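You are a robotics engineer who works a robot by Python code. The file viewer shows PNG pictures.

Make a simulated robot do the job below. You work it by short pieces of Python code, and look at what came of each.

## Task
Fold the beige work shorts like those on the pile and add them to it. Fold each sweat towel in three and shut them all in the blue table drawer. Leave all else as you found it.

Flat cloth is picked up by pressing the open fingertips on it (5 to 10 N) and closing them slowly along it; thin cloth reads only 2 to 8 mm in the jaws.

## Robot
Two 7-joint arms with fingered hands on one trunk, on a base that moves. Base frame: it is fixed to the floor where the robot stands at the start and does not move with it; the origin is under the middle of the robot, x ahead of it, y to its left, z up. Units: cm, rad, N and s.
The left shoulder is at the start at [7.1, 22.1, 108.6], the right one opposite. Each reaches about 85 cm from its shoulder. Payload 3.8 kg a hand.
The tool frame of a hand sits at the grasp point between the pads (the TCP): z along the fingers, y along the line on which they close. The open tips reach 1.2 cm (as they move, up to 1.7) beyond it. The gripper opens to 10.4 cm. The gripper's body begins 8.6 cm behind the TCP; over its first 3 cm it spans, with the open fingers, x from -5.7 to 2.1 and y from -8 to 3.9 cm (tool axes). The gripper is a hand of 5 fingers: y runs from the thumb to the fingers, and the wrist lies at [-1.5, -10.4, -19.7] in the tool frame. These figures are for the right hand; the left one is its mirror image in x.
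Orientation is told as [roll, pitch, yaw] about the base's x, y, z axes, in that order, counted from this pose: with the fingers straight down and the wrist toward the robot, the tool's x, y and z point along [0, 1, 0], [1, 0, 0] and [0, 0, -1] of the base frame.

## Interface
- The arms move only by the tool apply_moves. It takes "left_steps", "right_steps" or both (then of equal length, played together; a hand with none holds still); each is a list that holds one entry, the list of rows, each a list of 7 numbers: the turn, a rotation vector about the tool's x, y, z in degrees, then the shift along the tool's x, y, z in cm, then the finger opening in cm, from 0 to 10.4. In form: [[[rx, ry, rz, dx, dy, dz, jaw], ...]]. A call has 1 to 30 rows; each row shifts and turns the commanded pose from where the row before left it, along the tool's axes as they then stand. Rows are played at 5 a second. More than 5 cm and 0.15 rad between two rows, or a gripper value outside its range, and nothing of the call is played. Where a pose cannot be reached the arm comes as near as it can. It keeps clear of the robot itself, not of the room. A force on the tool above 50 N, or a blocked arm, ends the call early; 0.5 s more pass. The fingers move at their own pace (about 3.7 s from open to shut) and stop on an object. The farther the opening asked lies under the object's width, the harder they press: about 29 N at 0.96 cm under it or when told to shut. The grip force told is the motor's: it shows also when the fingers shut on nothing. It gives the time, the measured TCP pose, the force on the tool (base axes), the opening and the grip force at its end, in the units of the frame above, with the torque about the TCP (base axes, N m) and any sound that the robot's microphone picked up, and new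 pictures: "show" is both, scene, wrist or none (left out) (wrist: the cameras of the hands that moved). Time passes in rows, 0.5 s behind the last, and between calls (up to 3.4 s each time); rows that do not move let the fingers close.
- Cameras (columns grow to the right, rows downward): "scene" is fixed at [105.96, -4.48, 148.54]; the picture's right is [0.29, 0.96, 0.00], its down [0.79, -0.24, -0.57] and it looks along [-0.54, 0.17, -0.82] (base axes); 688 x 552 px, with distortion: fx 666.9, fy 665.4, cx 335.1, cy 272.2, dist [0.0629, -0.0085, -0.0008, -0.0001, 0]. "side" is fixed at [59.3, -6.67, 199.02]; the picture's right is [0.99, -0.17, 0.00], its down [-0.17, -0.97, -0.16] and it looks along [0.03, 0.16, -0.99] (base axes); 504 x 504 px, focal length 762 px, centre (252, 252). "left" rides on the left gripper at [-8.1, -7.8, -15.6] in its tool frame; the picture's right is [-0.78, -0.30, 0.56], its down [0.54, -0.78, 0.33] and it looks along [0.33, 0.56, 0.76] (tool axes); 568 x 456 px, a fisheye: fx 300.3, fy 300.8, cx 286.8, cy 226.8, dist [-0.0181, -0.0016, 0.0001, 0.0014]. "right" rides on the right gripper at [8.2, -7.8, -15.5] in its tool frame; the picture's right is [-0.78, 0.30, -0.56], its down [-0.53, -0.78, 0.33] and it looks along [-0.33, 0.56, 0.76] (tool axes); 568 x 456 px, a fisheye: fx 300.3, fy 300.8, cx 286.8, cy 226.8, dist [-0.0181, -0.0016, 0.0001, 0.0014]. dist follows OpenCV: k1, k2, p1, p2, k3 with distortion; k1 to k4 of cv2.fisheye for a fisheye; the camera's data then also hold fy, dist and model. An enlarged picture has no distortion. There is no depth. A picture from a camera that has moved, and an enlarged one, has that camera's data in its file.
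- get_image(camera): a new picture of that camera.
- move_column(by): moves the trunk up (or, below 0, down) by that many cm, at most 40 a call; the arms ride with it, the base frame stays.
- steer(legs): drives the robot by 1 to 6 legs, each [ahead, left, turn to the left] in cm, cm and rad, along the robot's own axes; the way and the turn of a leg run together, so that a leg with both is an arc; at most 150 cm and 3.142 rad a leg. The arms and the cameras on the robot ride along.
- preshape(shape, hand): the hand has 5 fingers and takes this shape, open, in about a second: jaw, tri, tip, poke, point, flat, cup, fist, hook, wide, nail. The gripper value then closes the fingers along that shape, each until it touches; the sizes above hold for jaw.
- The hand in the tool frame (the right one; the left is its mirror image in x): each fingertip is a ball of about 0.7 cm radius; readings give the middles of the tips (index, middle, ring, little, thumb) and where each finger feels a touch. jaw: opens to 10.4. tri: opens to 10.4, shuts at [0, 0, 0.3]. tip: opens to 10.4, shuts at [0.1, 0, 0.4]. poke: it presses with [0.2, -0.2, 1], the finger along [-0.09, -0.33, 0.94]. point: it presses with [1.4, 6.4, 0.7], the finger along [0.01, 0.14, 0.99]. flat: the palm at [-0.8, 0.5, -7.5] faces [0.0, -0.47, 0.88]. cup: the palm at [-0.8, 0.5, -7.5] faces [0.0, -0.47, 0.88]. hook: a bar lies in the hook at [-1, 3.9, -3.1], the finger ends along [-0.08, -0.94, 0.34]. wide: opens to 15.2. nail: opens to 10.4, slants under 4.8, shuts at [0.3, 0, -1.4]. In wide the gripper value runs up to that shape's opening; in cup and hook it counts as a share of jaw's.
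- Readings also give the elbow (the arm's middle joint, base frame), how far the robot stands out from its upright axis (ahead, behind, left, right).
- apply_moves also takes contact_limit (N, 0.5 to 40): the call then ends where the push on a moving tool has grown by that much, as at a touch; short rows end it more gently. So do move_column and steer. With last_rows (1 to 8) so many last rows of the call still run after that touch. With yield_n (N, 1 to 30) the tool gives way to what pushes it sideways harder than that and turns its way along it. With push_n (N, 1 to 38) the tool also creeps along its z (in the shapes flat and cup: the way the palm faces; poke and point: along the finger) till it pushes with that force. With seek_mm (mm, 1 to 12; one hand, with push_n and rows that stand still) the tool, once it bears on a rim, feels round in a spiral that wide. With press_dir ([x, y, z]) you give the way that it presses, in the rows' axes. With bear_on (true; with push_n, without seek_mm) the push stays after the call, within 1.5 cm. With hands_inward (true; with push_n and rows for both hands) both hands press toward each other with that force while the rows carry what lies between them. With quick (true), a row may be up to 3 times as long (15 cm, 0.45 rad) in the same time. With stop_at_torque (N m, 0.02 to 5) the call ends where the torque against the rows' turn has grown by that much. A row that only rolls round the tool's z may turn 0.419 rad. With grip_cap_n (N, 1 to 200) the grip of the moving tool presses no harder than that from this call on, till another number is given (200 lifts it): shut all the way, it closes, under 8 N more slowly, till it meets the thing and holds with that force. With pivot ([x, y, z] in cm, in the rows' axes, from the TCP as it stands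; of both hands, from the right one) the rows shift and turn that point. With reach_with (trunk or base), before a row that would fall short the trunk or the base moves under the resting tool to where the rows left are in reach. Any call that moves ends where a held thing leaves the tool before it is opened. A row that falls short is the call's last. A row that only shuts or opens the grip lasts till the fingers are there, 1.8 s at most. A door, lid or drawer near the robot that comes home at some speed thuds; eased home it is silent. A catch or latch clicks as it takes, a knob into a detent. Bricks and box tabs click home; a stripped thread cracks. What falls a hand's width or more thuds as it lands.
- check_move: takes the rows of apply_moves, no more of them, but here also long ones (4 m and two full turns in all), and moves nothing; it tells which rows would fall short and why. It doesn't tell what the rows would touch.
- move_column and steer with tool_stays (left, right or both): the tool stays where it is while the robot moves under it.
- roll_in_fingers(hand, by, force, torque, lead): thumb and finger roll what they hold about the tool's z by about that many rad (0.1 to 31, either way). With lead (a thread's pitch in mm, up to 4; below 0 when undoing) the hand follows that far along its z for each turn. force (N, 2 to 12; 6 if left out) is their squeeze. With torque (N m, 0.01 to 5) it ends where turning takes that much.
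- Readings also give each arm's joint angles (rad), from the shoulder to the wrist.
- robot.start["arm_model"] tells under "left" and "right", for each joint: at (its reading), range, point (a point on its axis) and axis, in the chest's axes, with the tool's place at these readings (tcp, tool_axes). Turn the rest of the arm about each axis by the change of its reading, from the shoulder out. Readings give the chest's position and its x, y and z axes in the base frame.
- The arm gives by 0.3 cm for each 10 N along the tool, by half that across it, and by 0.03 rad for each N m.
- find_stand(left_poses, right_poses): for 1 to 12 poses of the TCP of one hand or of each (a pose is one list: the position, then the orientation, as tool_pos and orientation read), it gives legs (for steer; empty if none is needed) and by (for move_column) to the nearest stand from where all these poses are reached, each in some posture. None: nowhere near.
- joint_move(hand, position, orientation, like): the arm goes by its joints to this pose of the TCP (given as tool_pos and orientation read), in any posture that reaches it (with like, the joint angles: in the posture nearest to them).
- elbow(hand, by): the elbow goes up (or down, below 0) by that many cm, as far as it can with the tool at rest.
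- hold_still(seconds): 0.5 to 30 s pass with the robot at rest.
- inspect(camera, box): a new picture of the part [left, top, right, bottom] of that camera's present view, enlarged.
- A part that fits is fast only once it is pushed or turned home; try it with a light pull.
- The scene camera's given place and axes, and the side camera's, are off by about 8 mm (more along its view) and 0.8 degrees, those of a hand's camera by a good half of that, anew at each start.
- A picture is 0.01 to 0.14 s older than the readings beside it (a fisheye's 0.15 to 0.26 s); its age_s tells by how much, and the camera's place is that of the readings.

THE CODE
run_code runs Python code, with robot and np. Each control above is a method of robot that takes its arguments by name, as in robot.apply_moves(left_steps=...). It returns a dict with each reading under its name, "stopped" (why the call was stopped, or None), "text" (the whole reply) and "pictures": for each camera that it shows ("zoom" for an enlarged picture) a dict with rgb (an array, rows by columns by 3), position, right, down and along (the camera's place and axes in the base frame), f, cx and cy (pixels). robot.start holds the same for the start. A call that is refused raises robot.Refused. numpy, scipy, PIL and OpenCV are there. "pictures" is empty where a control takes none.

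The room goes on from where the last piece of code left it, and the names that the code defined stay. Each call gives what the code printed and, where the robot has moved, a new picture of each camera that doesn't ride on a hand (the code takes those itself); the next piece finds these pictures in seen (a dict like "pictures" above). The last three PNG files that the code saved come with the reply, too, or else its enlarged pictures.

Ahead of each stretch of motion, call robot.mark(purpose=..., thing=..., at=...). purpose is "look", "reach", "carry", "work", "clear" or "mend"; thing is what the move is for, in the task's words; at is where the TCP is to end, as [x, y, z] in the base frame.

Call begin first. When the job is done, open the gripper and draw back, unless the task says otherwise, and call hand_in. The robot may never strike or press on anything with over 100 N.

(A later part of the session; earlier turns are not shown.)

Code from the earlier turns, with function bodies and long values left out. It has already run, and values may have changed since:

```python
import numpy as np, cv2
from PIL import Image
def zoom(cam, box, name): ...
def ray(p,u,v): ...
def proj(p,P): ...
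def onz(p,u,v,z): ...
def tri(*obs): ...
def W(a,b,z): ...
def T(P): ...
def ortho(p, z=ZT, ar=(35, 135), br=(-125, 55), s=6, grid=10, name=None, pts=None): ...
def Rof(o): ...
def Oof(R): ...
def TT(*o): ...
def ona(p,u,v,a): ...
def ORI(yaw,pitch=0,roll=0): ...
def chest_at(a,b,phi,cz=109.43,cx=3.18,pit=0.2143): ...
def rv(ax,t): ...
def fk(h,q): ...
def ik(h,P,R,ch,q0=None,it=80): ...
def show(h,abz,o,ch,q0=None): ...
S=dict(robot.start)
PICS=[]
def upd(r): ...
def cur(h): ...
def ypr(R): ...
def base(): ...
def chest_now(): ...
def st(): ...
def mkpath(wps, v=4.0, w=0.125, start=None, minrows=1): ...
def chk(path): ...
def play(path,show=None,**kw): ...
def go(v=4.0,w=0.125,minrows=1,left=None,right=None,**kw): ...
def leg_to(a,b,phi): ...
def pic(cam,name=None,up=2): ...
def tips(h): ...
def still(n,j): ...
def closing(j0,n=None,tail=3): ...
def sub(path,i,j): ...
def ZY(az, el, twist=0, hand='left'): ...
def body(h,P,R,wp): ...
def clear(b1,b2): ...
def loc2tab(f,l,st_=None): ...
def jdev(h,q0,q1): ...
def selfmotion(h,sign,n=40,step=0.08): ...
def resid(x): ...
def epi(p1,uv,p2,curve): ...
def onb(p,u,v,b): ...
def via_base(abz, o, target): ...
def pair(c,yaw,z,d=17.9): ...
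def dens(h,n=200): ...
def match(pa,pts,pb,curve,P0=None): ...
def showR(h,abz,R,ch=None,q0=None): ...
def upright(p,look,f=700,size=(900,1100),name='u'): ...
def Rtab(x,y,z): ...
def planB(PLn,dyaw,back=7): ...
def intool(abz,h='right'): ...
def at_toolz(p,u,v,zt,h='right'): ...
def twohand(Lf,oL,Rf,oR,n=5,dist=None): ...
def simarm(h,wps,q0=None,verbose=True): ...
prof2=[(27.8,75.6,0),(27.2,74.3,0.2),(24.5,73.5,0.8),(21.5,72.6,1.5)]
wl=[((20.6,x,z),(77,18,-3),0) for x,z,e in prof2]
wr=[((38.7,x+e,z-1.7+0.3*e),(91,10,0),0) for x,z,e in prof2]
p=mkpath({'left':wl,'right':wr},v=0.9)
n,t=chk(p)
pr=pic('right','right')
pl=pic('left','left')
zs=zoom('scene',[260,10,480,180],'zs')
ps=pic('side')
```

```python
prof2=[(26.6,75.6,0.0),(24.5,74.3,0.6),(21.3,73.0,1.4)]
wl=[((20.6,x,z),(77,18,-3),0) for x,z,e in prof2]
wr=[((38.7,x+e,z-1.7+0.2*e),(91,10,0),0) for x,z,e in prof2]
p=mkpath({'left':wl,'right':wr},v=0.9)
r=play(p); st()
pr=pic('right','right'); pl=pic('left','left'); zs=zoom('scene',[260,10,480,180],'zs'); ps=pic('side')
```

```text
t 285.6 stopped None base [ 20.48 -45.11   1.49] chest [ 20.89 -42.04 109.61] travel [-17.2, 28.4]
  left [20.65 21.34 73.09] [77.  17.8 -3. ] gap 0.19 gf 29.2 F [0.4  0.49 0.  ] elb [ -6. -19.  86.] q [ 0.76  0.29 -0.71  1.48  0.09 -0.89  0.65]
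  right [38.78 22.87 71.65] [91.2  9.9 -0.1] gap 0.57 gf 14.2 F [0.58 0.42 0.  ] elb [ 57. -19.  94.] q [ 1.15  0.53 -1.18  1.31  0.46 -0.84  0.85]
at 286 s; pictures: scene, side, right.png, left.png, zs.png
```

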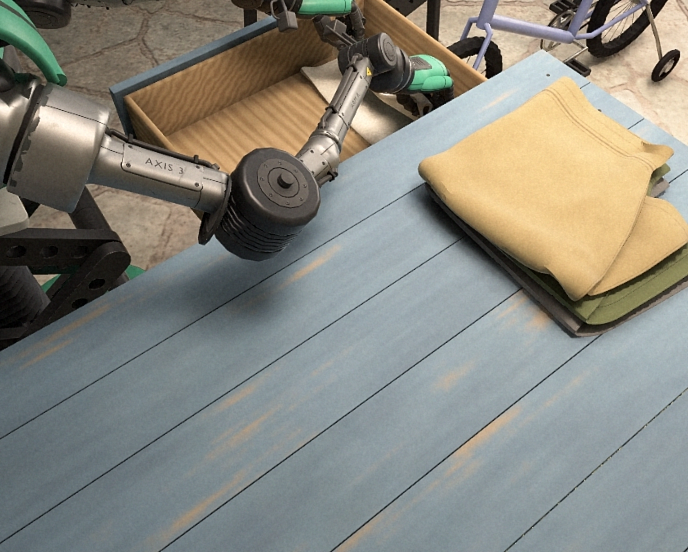

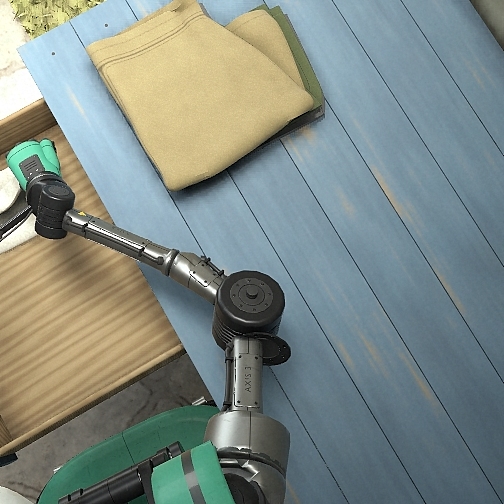

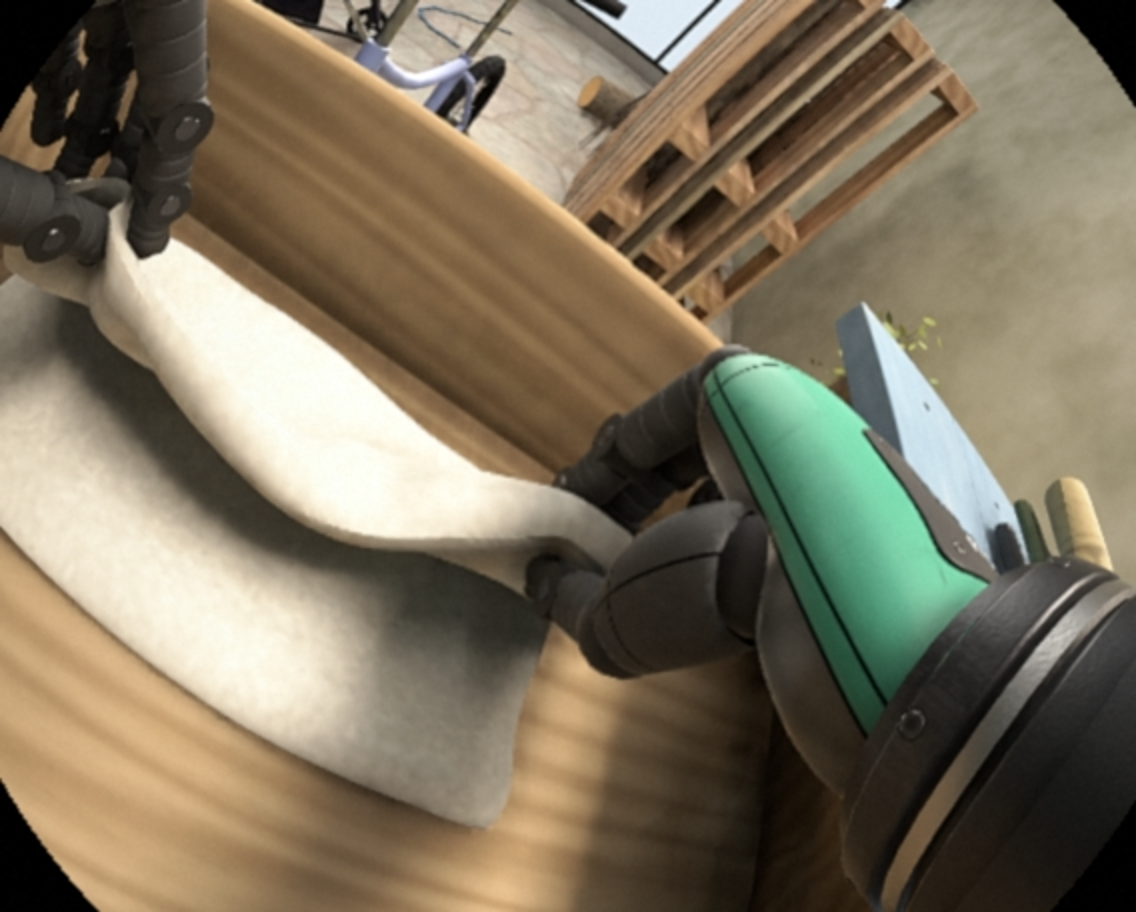

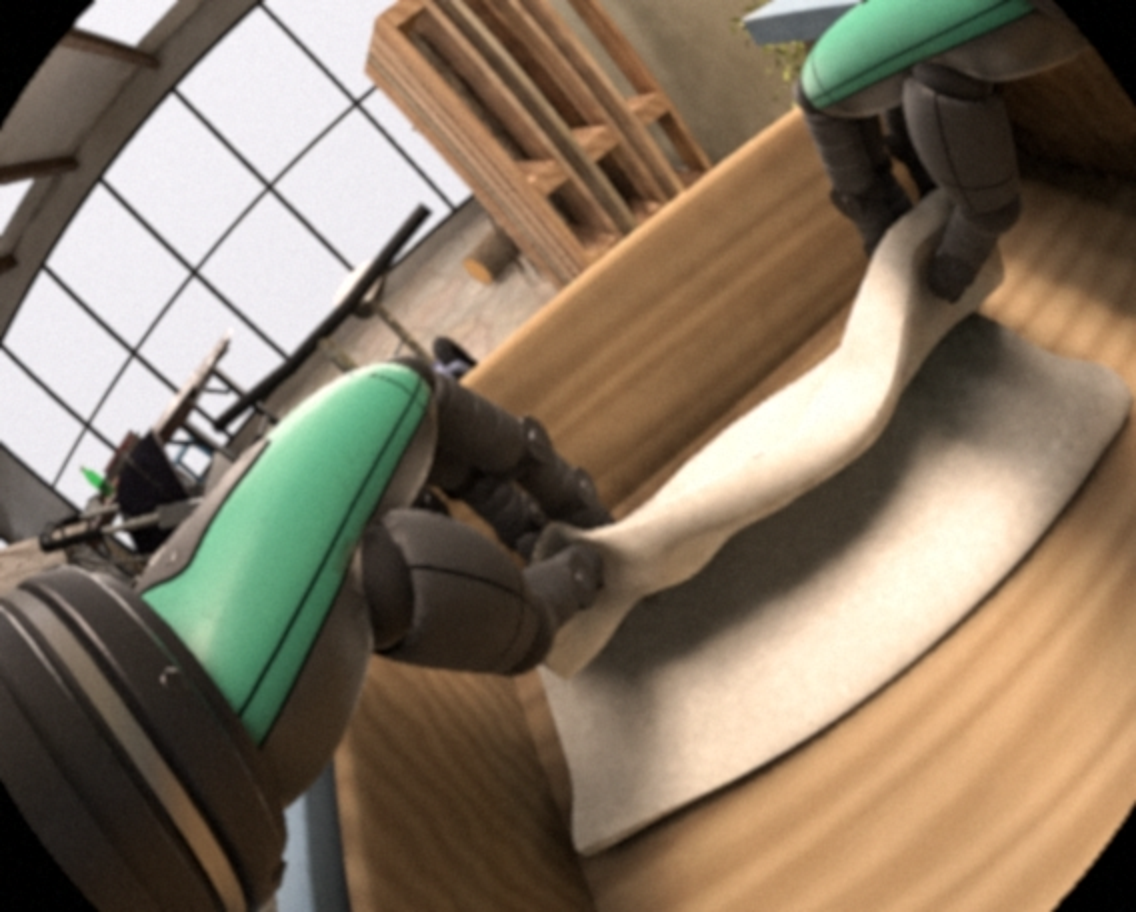

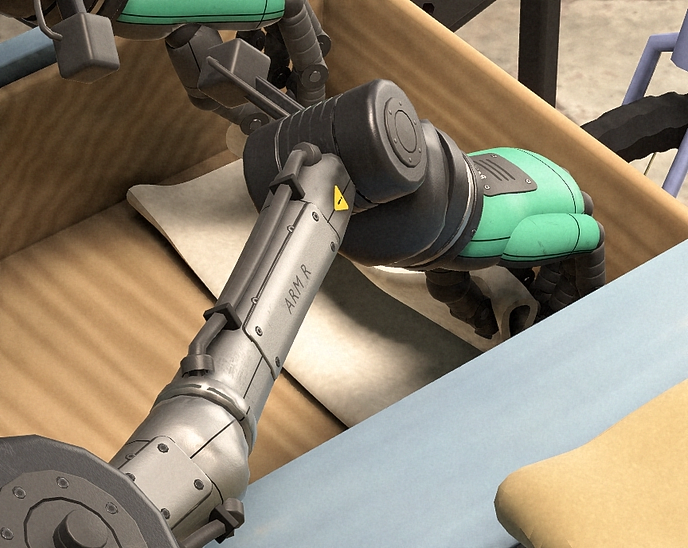

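```python
Image.fromarray(np.hstack([ortho(x,65.1,(8,50),(5,35),s=12,grid=5) for x in (pr,pl,ps)])).save('o.png')
match(pr,np.array([(100,325),(160,380),(230,465),(300,522),(370,546),(450,540)])/2,pl,np.array([(640,595),(700,565),(760,520),(830,475),(880,430),(900,380),(915,320)])/2,T(cur('right')[0]))
print('corner L',TT((zs,128,192),(pl,583/2,850/2)),'corner R',TT((pr,490/2,826/2),(pl,1128/2,400/2)))
z5=zoom('side',[0,130,110,260],'z5')
```

```text
[100. 325.] [([662.0, 584.0], [22.0, 21.3, 69.7], 17.0)]
[160. 380.] [([722.0, 549.0], [24.4, 21.9, 68.4], 14.8)]
[230. 465.] [([817.0, 484.0], [28.3, 20.2, 69.8], 11.0)]
[300. 522.] [([876.0, 434.0], [30.9, 19.8, 70.2], 8.6)]
[370. 546.] [([901.0, 378.0], [32.8, 20.0, 71.0], 6.7), ([902.0, 374.0], [32.7, 19.8, 71.4], 6.8), ([903.0, 368.0], [32.7, 19.5, 71.9], 7.0), ([904.0, 364.0], [32.6, 19.3, 72.3], 7.1), ([906.0, 358.0], [32.6, 19.0, 72.7], 7.4), ([907.0, 354.0], [32.5, 18.9, 73.0], 7.5), ([908.0, 348.0], [32.5, 18.6, 73.5], 7.8), ([909.0, 344.0], [32.4, 18.5, 73.8], 8.0), ([911.0, 338.0], [32.4, 18.3, 74.2], 8.3), ([912.0, 332.0], [32.4, 18.1, 74.5], 8.5), ([913.0, 328.0], [32.3, 17.9, 74.8], 8.7)]
[450. 540.] [([901.0, 376.0], [37.0, 26.6, 63.2], 9.4), ([903.0, 370.0], [36.7, 25.7, 64.4], 8.1), ([904.0, 364.0], [36.4, 25.0, 65.6], 6.9), ([905.0, 360.0], [36.2, 24.5, 66.3], 6.2), ([907.0, 354.0], [35.9, 23.9, 67.3], 5.3), ([908.0, 350.0], [35.7, 23.5, 67.9], 4.9), ([909.0, 346.0], [35.6, 23.1, 68.5], 4.5), ([910.0, 342.0], [35.4, 22.7, 69.0], 4.3), ([911.0, 338.0], [35.3, 22.4, 69.6], 4.1)]
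corner L (array([15.  , 14.63, 68.88]), [0.0, 0.0]) corner R (array([41.98, 15.32, 64.5 ]), [0.31, 0.31])
at 286 s; pictures: o.png, z5.png
```

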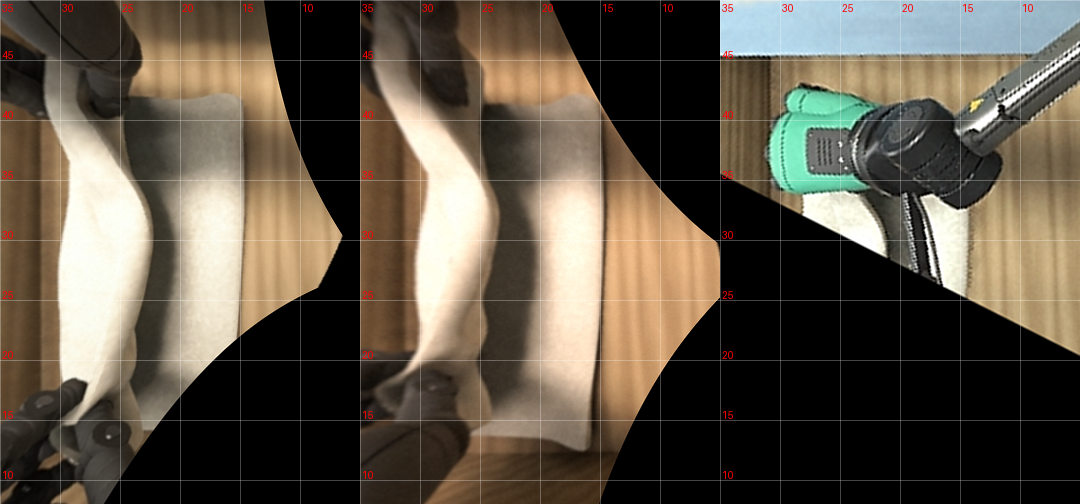

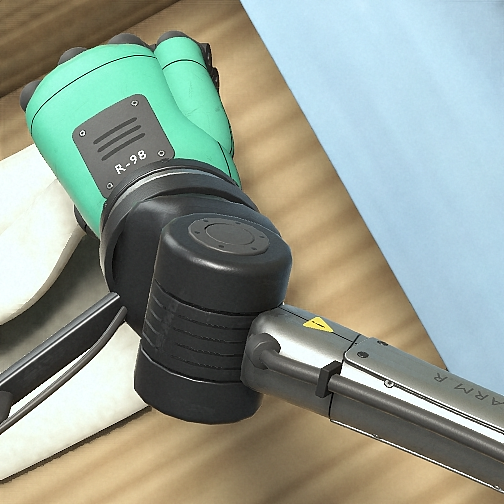

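```python
wl=[((20.4,18.2,71),(77,20,-3),0),((20.3,15.6,68.6),(77,22,-3),0)]
wr=[((38.5,20.0,70),(91,12,0),0),((38.4,17.4,68.0),(91,14,0),0)]
p=mkpath({'left':wl,'right':wr},v=0.9); n,t=chk(p); print(n,t[:30])
r=play(p,contact_limit=6); st()
pr=pic('right','right'); pl=pic('left','left'); ps=pic('side')
Image.fromarray(np.hstack([ortho(x,66.5,(8,50),(5,35),s=12,grid=5) for x in (pr,pl,ps)])).save('o.png')
```

```text
9 every row is in reach
left fin
t 289.4 stopped None base [ 20.48 -45.11   1.49] chest [ 20.87 -42.04 109.59] travel [-17.2, 28.4]
  left [20.32 15.58 68.54] [77.1 22.2 -3.1] gap 0.19 gf 29.3 F [0.5  0.77 0.1 ] elb [ -8. -25.  83.] q [ 0.53  0.35 -0.72  1.64 -0.16 -0.78  0.81]
  right [38.3  17.46 68.11] [91.1 14.2  0.1] gap 0.57 gf 14.0 F [0.52 0.55 2.8 ] elb [ 60. -23.  92.] q [ 0.98  0.64 -1.19  1.53  0.19 -0.82  1.08]
at 289 s; pictures: scene, side, right.png, left.png, o.png
```

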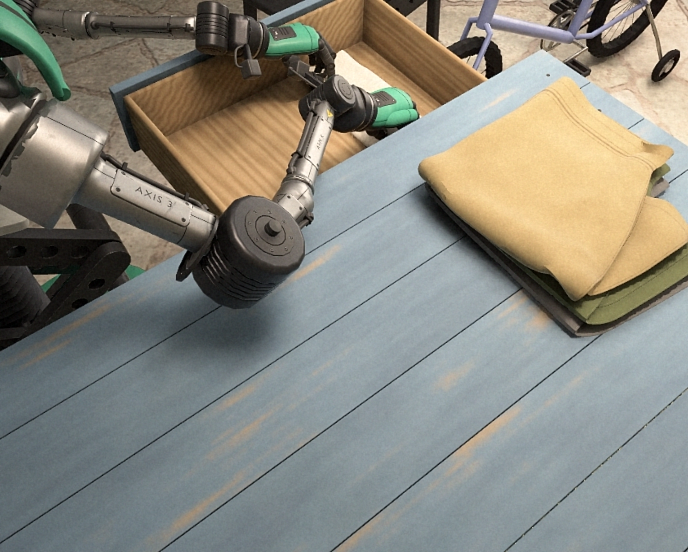

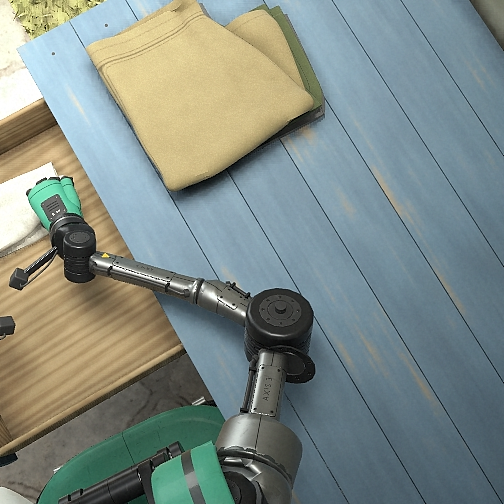

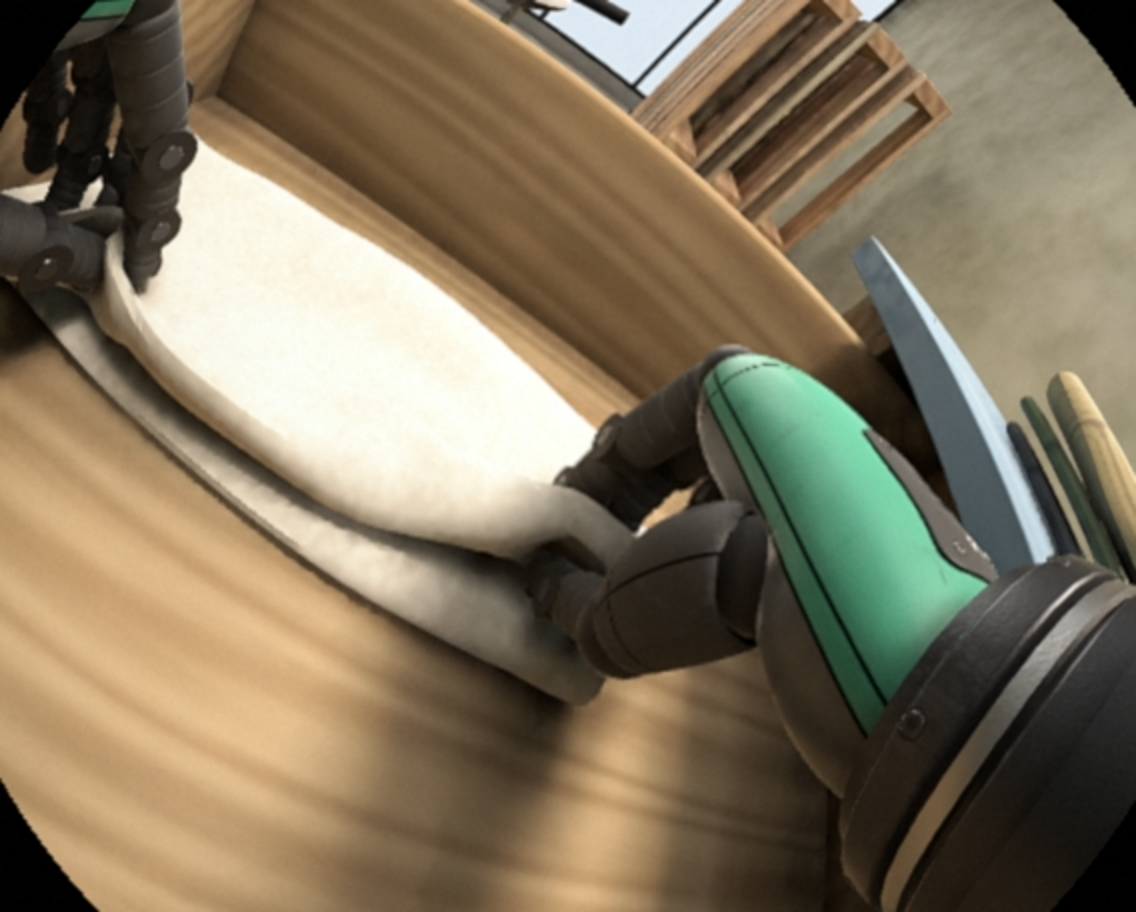

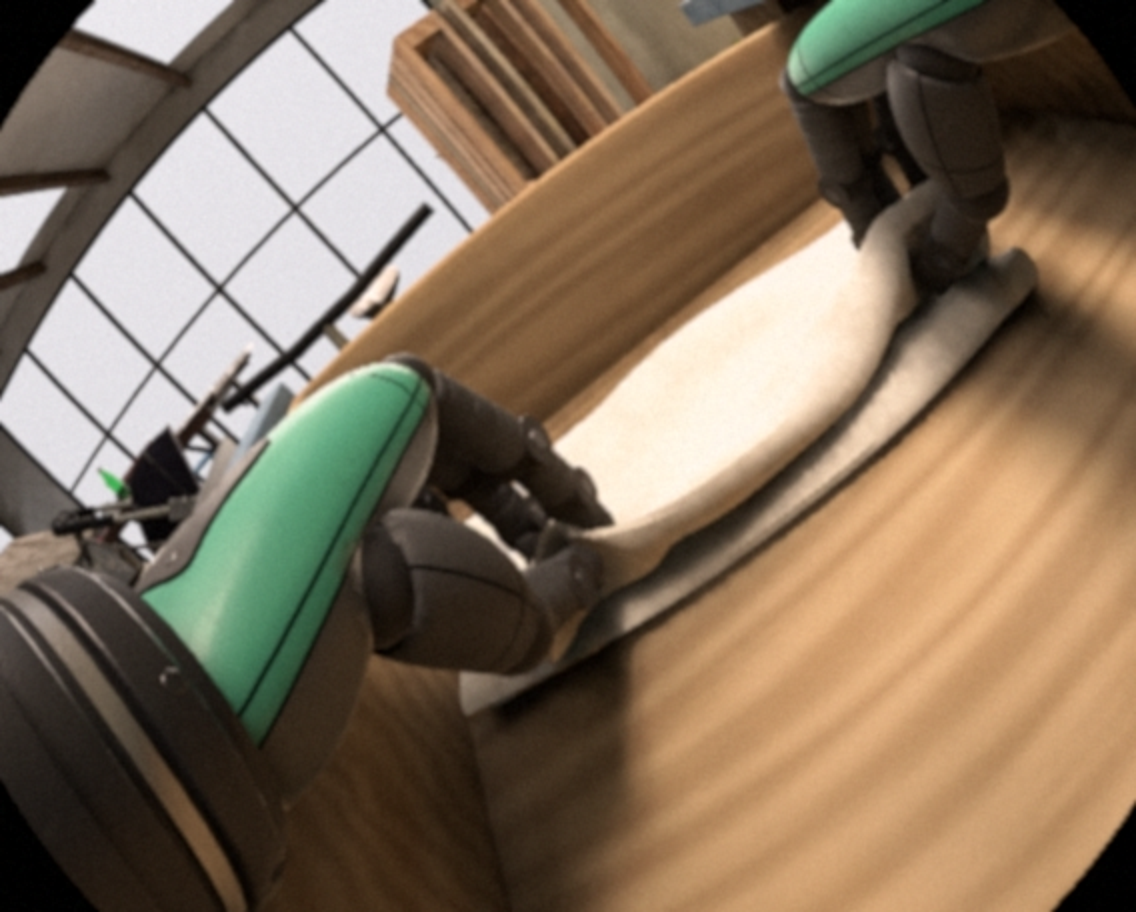

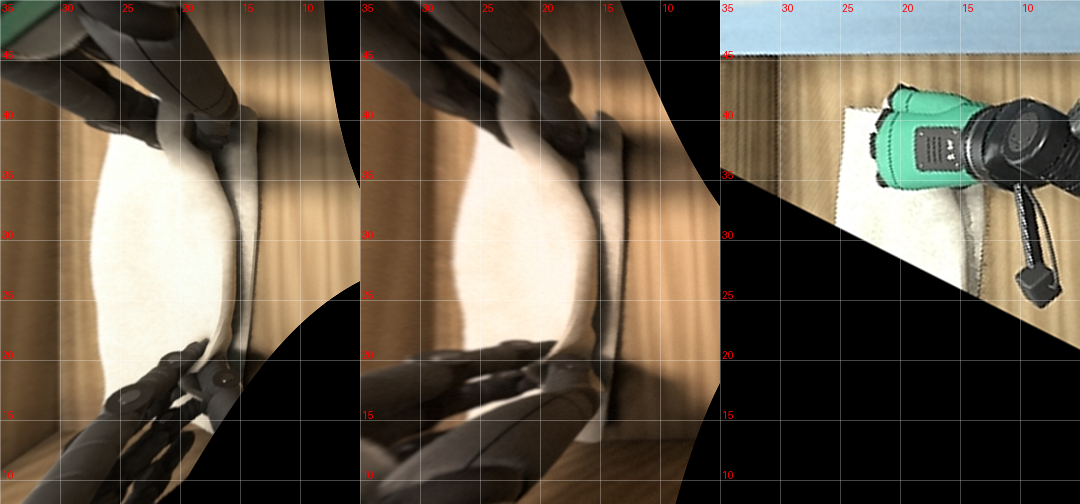

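```python
robot.mark(purpose='clear',thing='white sweat towel',at=W(38.4,10,84).tolist())
wl=[((20.3,15.0,69.3),None,3.4),((20.3,13.6,72),None,4.2),((20.5,9,85),(77,18,-3),4.4)]
wr=[((38.4,16.6,68.9),None,3.4),((38.4,14.8,72),None,4.2),((38.6,9,85),(91,10,0),4.4)]
p=mkpath({'left':wl,'right':wr},v=[0.14,0.9,2.6]); n,t=chk(p); print(n,t[:30])
r=play(p); st()
pr=pic('right','right'); pl=pic('left','left'); ps=pic('side'); zs=zoom('scene',[280,20,440,150],'zs')
Image.fromarray(np.hstack([ortho(x,66.5,(8,50),(5,35),s=12,grid=5) for x in (pr,pl,ps)])).save('o.png')
```

```text
18 every row is in reach
left fin
t 294.1 stopped None base [ 20.48 -45.11   1.49] chest [ 20.88 -42.01 109.61] travel [-17.2, 28.4]
  left [20.48  9.03 84.94] [77.2 18.1 -3. ] gap 4.29 gf 0.2 F [ 0.37  0.72 -0.3 ] elb [ -9. -23.  84.] q [ 0.62  0.39 -0.66  2.14  0.06 -1.38  0.68]
  right [38.55  8.98 84.89] [90.9 10.1  0. ] gap 4.24 gf 0.1 F [ 0.42  0.27 -0.1 ] elb [ 66. -25.  98.] q [ 1.14  0.91 -1.06  2.11  0.55 -1.28  1.02]
at 294 s; pictures: scene, side, left.png, zs.png, o.png
```

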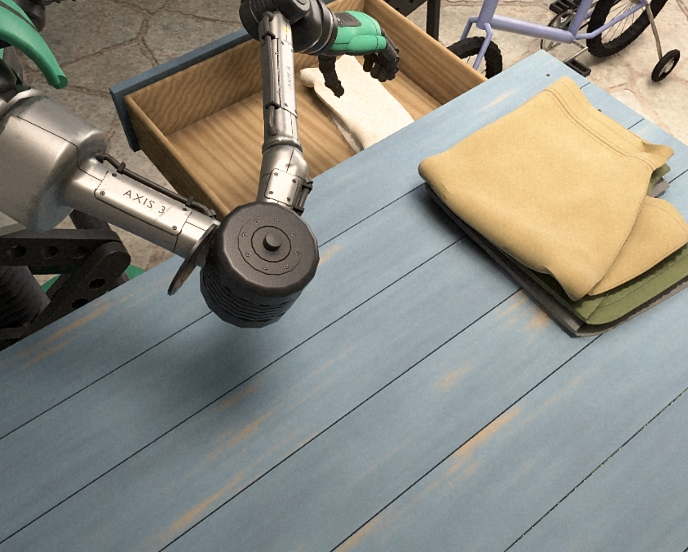

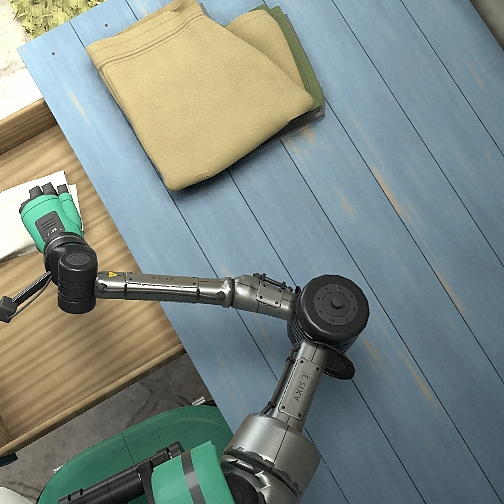

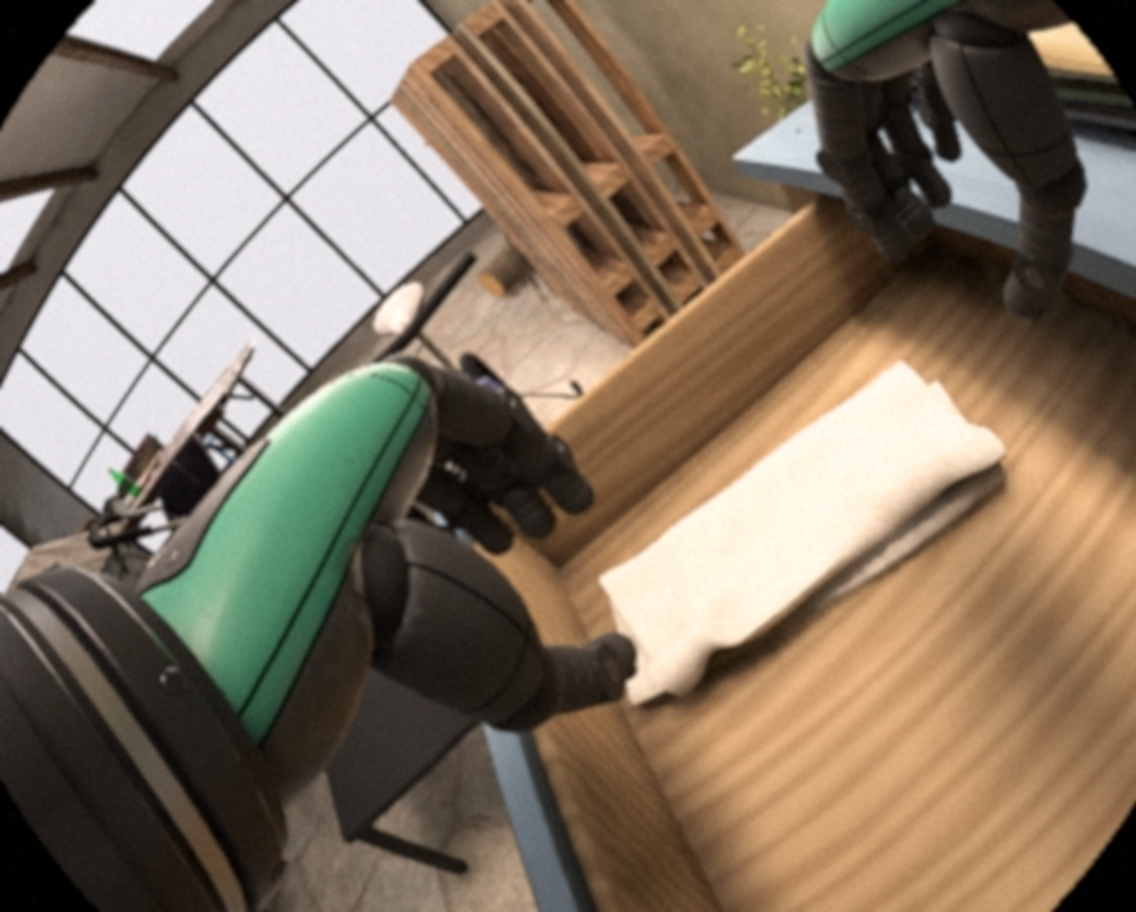

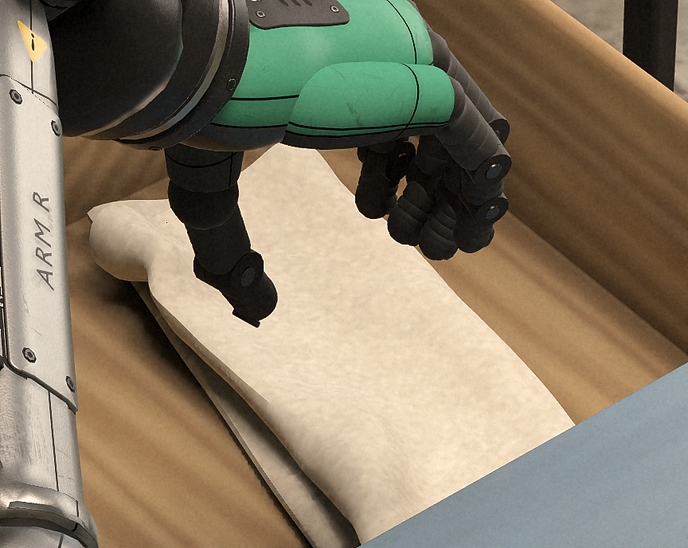

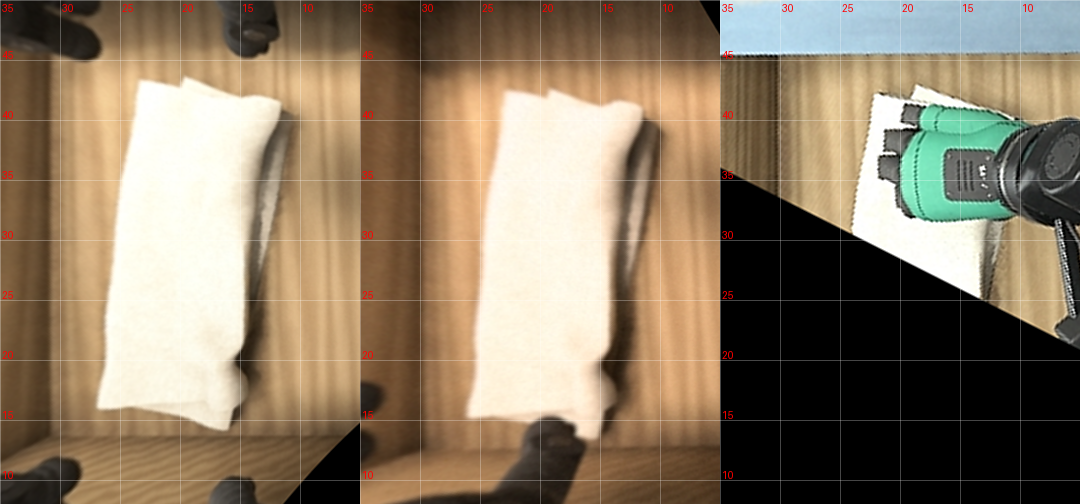

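```python
z1=zoom('left',[420,160,520,260],'z1'); z2=zoom('left',[285,270,385,370],'z2'); pr=pic('right','right')
```

```text
at 294 s; pictures: z1.png, z2.png, right.png
```

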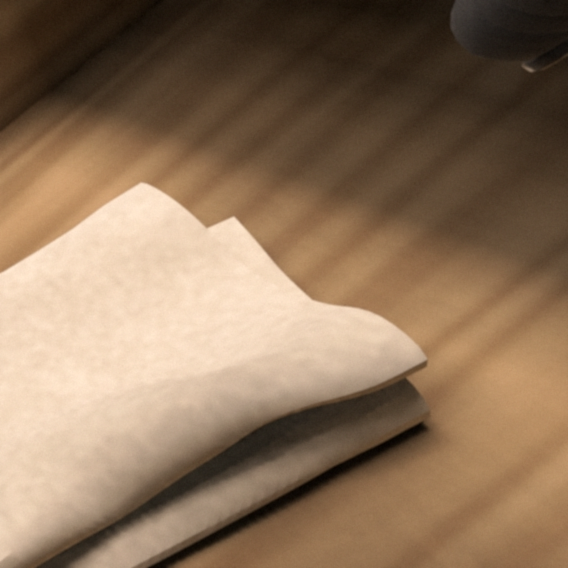

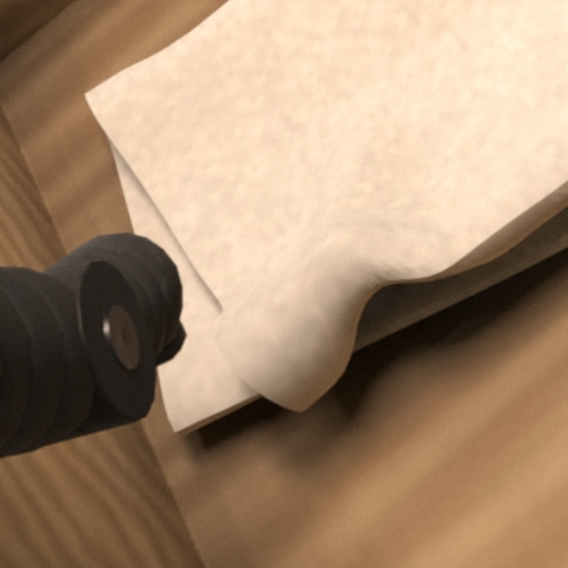

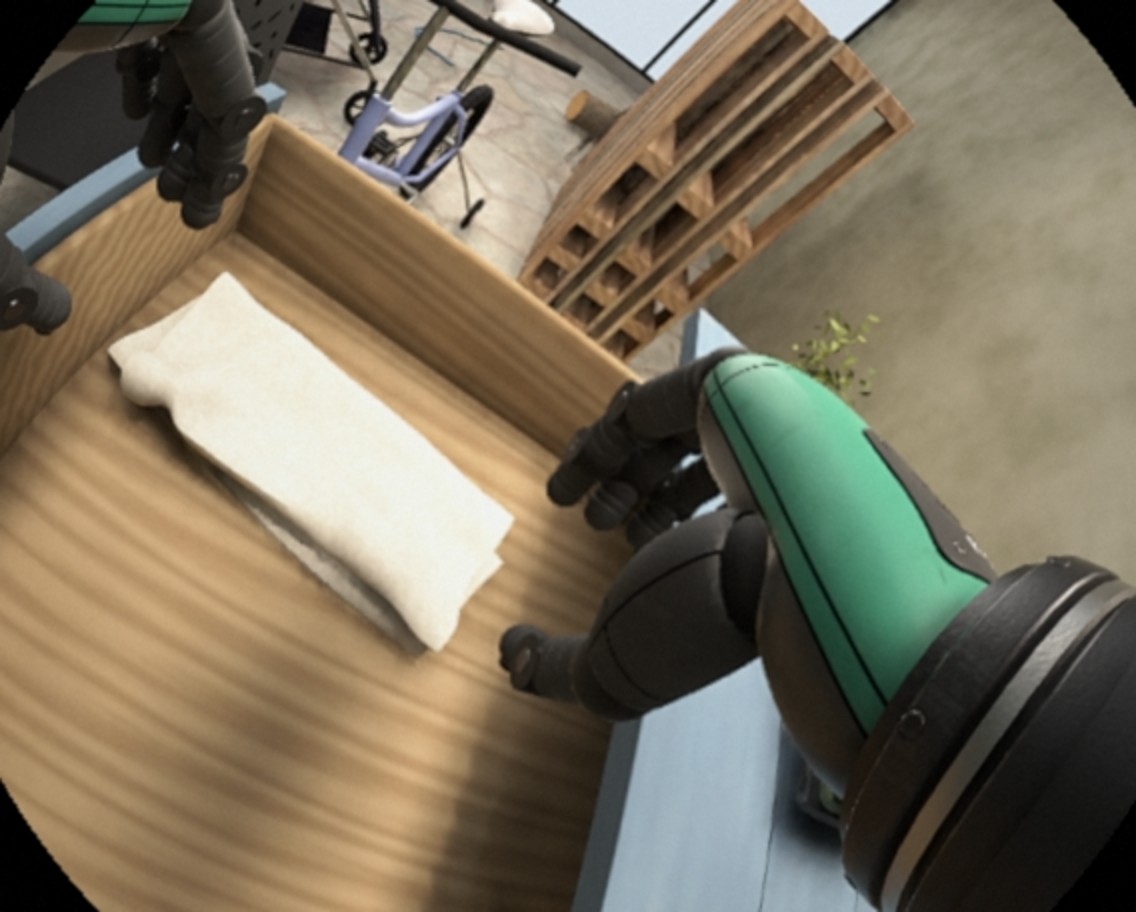

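```python
for nm,z,u,v in [('apexR',z1,(427,362),(440,650)),('flapR',z1,(234,217),(501,563)),('farR',z1,(143,183),(514,518)),('freeR',z1,(428,420),(418,657)),('farL',z2,(86,94),(225,272)),('apexL',z2,(303,410),(130,399)),('freeL',z2,(176,432),(109,350))]:
    print(nm,TT((z,*u),(pr,v[0]/2,v[1]/2)))
ps=pic('side'); z5=zoom('side',[0,160,100,270],'z5')
print(onz(z5,*(np.array([64,171])-[0,160])*0+[0,0],66) if False else '')
```

```text
apexR (array([43.3 , 13.68, 61.87]), [0.03, 0.03])
flapR (array([46.04, 23.56, 60.4 ]), [0.08, 0.08])
farR (array([46.1 , 28.51, 59.78]), [0.0, 0.0])
freeR (array([42.77, 13.39, 59.4 ]), [0.02, 0.02])
farL (array([13.34, 32.21, 60.18]), [0.13, 0.13])
apexL (array([14.34, 18.77, 57.63]), [0.0, 0.0])
freeL (array([10.77, 20.01, 59.08]), [0.17, 0.17])
at 294 s; pictures: z5.png
```

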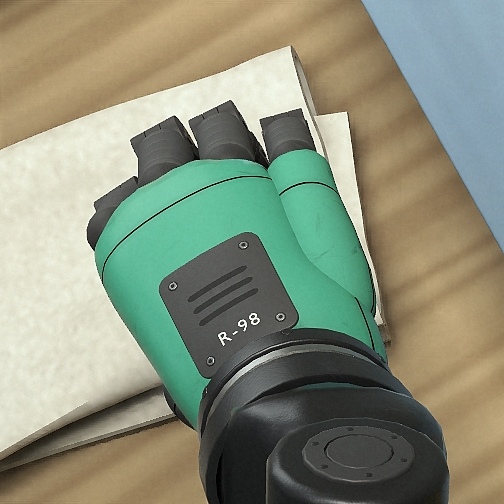

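```python
cand=[]
for i,(cam,t_,p_) in enumerate(PICS):
    im=p_['rgb'].astype(int); red=((im[...,0]>1.7*im[...,1])&(im[...,0]>70)&(im[...,0]>1.7*im[...,2])).sum()
    uv=proj(p_,W(62,-80,83)); 
    if 0<uv[0]<im.shape[1] and 0<uv[1]<im.shape[0] and (W(62,-80,83)-np.array(p_['position']))@np.array(p_['along'])>0:
        cand.append((i,cam,t_,int(red),T(p_['position']).round(0).tolist()))
for c_ in sorted(cand,key=lambda x:-x[3])[:10]: print(c_)
```

```text
(43, 'right', 155.5, 5544, [64.0, -49.0, 110.0])
(1, 'right', 2.7, 2319, [50.0, -47.0, 108.0])
(42, 'left', 155.5, 2122, [53.0, -14.0, 109.0])
(40, 'left', 148.5, 1154, [49.0, -16.0, 95.0])
at 294 s; pictures: none, as the robot has not moved
```

```python
ua=upright(PICS[43][2],(64,-80,83),f=1300,size=(900,700),name='ua'); ub=upright(PICS[1][2],(64,-80,83),f=1300,size=(900,700),name='ub')
Image.fromarray(np.hstack([ortho(PICS[i][2],81.5,(45,112),(-97,-55),s=12,grid=5) for i in (43,1)])).save('o.png')
```

```text
at 294 s; pictures: ua.png, ub.png, o.png
```

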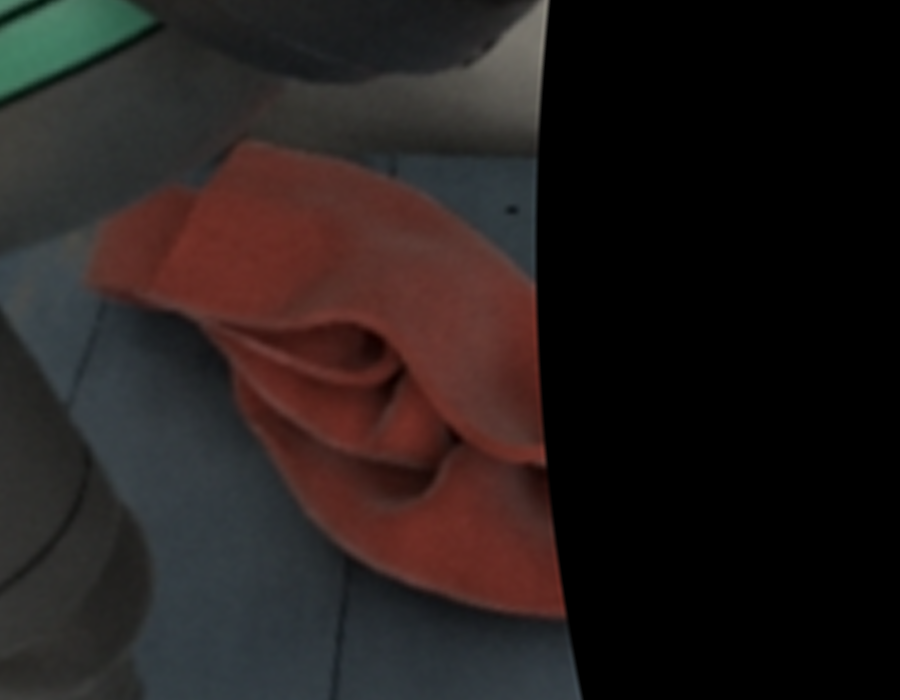

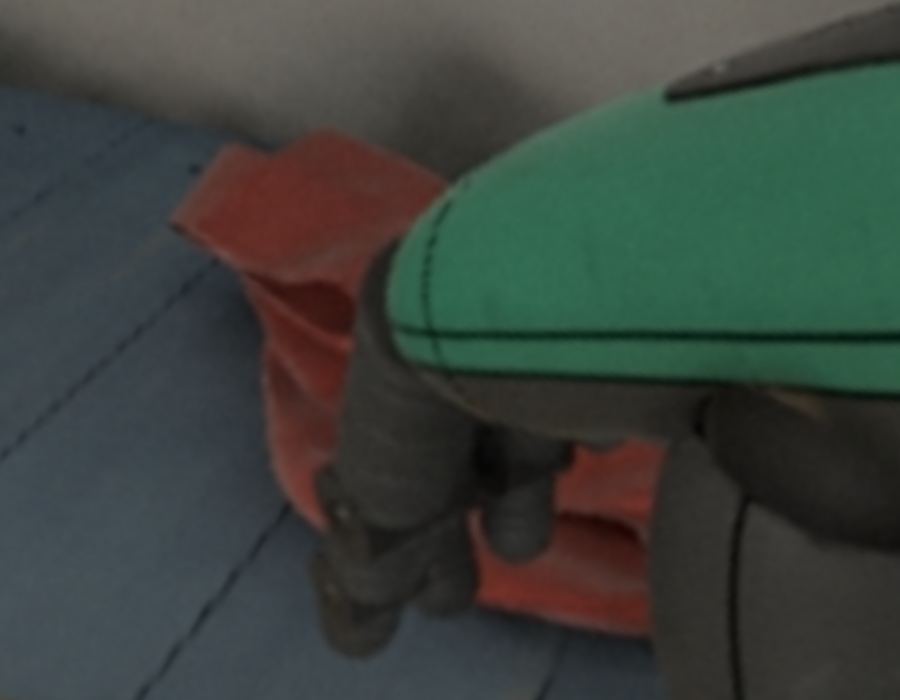

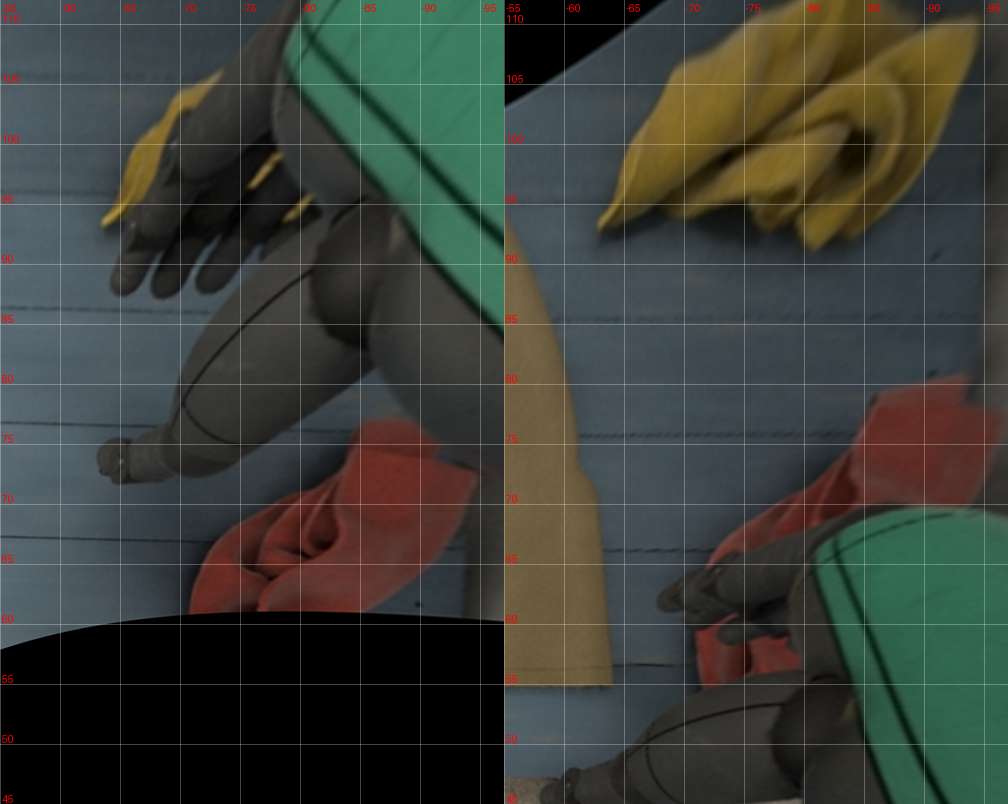

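```python
tgt=(9.0,-45.0,0.12)
R1,oR=via_base((58,-66,101),(-3,14,0),tgt); L1,oL=via_base((58,-30,104),(-15,25,0),tgt)
print(np.round(R1,1),np.round(oR,1),np.round(L1,1),np.round(oL,1))
wl=[((18,8.5,95),(72,21,-2),4.4),(L1,oL,4.4)]; wr=[((41,8,95),(85,12,0),4.4),(R1,oR,4.4)]
p=mkpath({'left':wl,'right':wr},v=3); print(chk(p)[1][:40]); simarm('right',wr); 
ch=chest_at(*tgt)
for q0 in ([0.7,0.6,-0.5,2.3,0.3,-1.7,0.9],[0.83,0.91,-0.85,2.28,0.44,-1.61,1.27]):
    showR('right',(58,-66,101),ORI(-3,14,0),ch,q0); showR('right',(56,-76,81.5),ORI(-10,0,0),ch,q0)
```

```text
[ 50.9  -1.3 101. ] [75.4 14.   0. ] [ 15.7   5.9 104. ] [63.4 25.   0. ]
every row is in reach
left fingertips at
right [41  8 95] err 0.00 [ 1.29  0.94 -0.93  2.19  0.7  -1.5   1.03] elbow [ 66.8 -24.1 101.3] wrist [ 41.2  -6.4 112.1]
right [ 50.9  -1.3 101. ] err 2.07 [ 1.34  1.39 -0.74  2.38  1.06 -1.52  1.07] elbow [ 72.1 -34.6 107.6] wrist [ 49.2 -13.8 119. ]
right (58, -66, 101) err 0.79 [ 0.76  0.83 -0.04  2.44  0.68 -1.92  0.73] elbow [ 34. -86.  93.] wrist [ 44. -67. 118.] ext 27.0
right (56, -76, 81.5) err 0.02 [-0.23  0.97  0.39  2.36  0.65 -1.38  0.74] elbow [ 17. -91.  93.] wrist [ 45. -76. 101.] ext 29.4
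right (58, -66, 101) err 0.97 [ 1.    1.33 -0.38  2.43  0.99 -1.58  1.04] elbow [ 30. -93. 105.] wrist [ 44. -67. 118.] ext 27.3
right (56, -76, 81.5) err 0.00 [ 0.49  1.86 -0.65  2.36  0.81 -0.85  1.37] elbow [ 22. -94. 116.] wrist [ 45. -76. 101.] ext 29.4
at 294 s; pictures: scene, side
```

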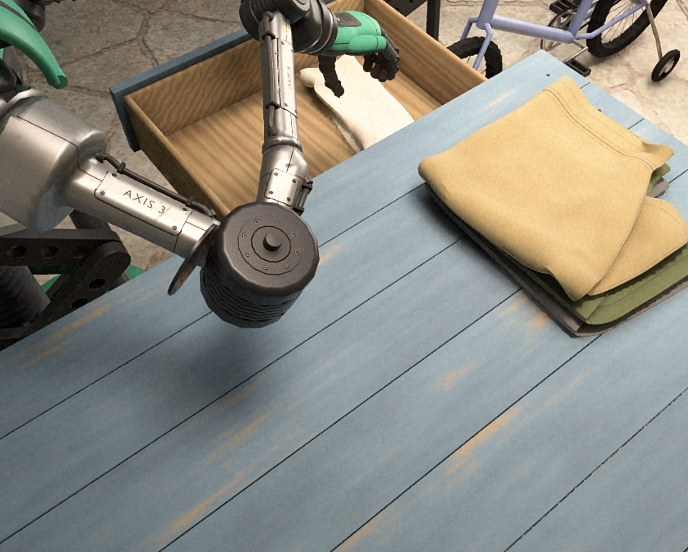

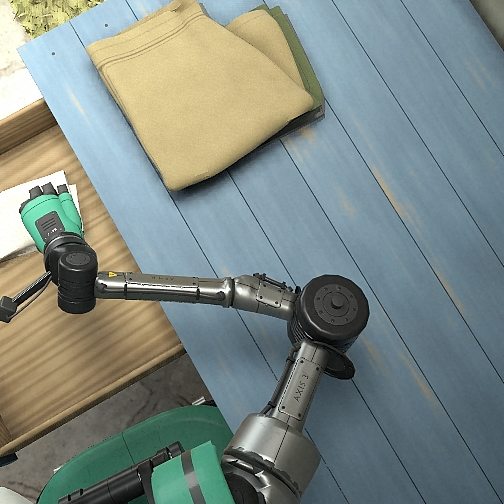

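```python
robot.mark(purpose='reach',thing='red sweat towel',at=W(56,-76,81.5).tolist())
r=upd(robot.move_column(by=13)); st()
tgt=(14.0,-44.5,0.03); ch=chest_at(*tgt)
print(T(ch[0]))
for q0 in ([0.3,0.3,-0.2,2.0,0.2,-1.7,0.5],[0.6,0.6,-0.5,2.1,0.3,-1.6,0.9],S['right_joint angles']):
    showR('right',(60,-66,101),ORI(-3,12,0),ch,q0); showR('right',(56,-76,81.5),ORI(-10,0,0),ch,q0)
ps=pic('side'); z5=zoom('side',[0,160,100,270],'z5')
```

```text
t 296.2 stopped None base [ 20.48 -45.11   1.49] chest [ 20.56 -46.25 123.1 ] travel [-30.2, 15.4]
  left [20.55  9.06 97.78] [77.  17.8 -3.1] gap 4.29 gf 0.0 F [ 0.33  0.31 -0.2 ] elb [ -5. -27.  97.] q [ 0.44  0.2  -0.52  1.98  0.02 -1.3   0.48]
  right [38.63  9.07 97.75] [90.8 10.1 -0.2] gap 4.24 gf 0.0 F [0.61 0.2  0.1 ] elb [ 60. -29. 105.] q [ 0.72  0.65 -0.71  1.94  0.41 -1.33  0.72]
[ 17.18 -44.4  109.43]
right (60, -66, 101) err 2.08 [ 0.96  0.86 -0.24  2.39  0.82 -1.93  0.81] elbow [ 38. -88.  96.] wrist [ 48. -67. 119.] ext 28.5
right (56, -76, 81.5) err 0.02 [-0.04  0.48  0.33  2.46  0.43 -1.62  0.34] elbow [ 18. -81.  83.] wrist [ 45. -76. 101.] ext 26.5
right (60, -66, 101) err 0.55 [ 0.94  1.03 -0.28  2.46  0.89 -1.8   0.92] elbow [ 35. -91.  99.] wrist [ 46. -67. 118.] ext 26.5
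right (56, -76, 81.5) err 0.00 [-0.33  1.03  0.4   2.46  0.66 -1.33  0.8 ] elbow [ 18. -92.  95.] wrist [ 45. -76. 101.] ext 26.5
right (60, -66, 101) err 2.41 [ 1.    0.92 -0.3   2.37  0.87 -1.89  0.85] elbow [ 37. -89.  98.] wrist [ 48. -67. 120.] ext 28.9
right (56, -76, 81.5) err 0.01 [ 0.18  2.07 -0.42  2.46  0.7  -0.72  1.61] elbow [ 26. -92. 121.] wrist [ 45. -76. 101.] ext 26.5
at 296 s; pictures: scene, side, z5.png
```

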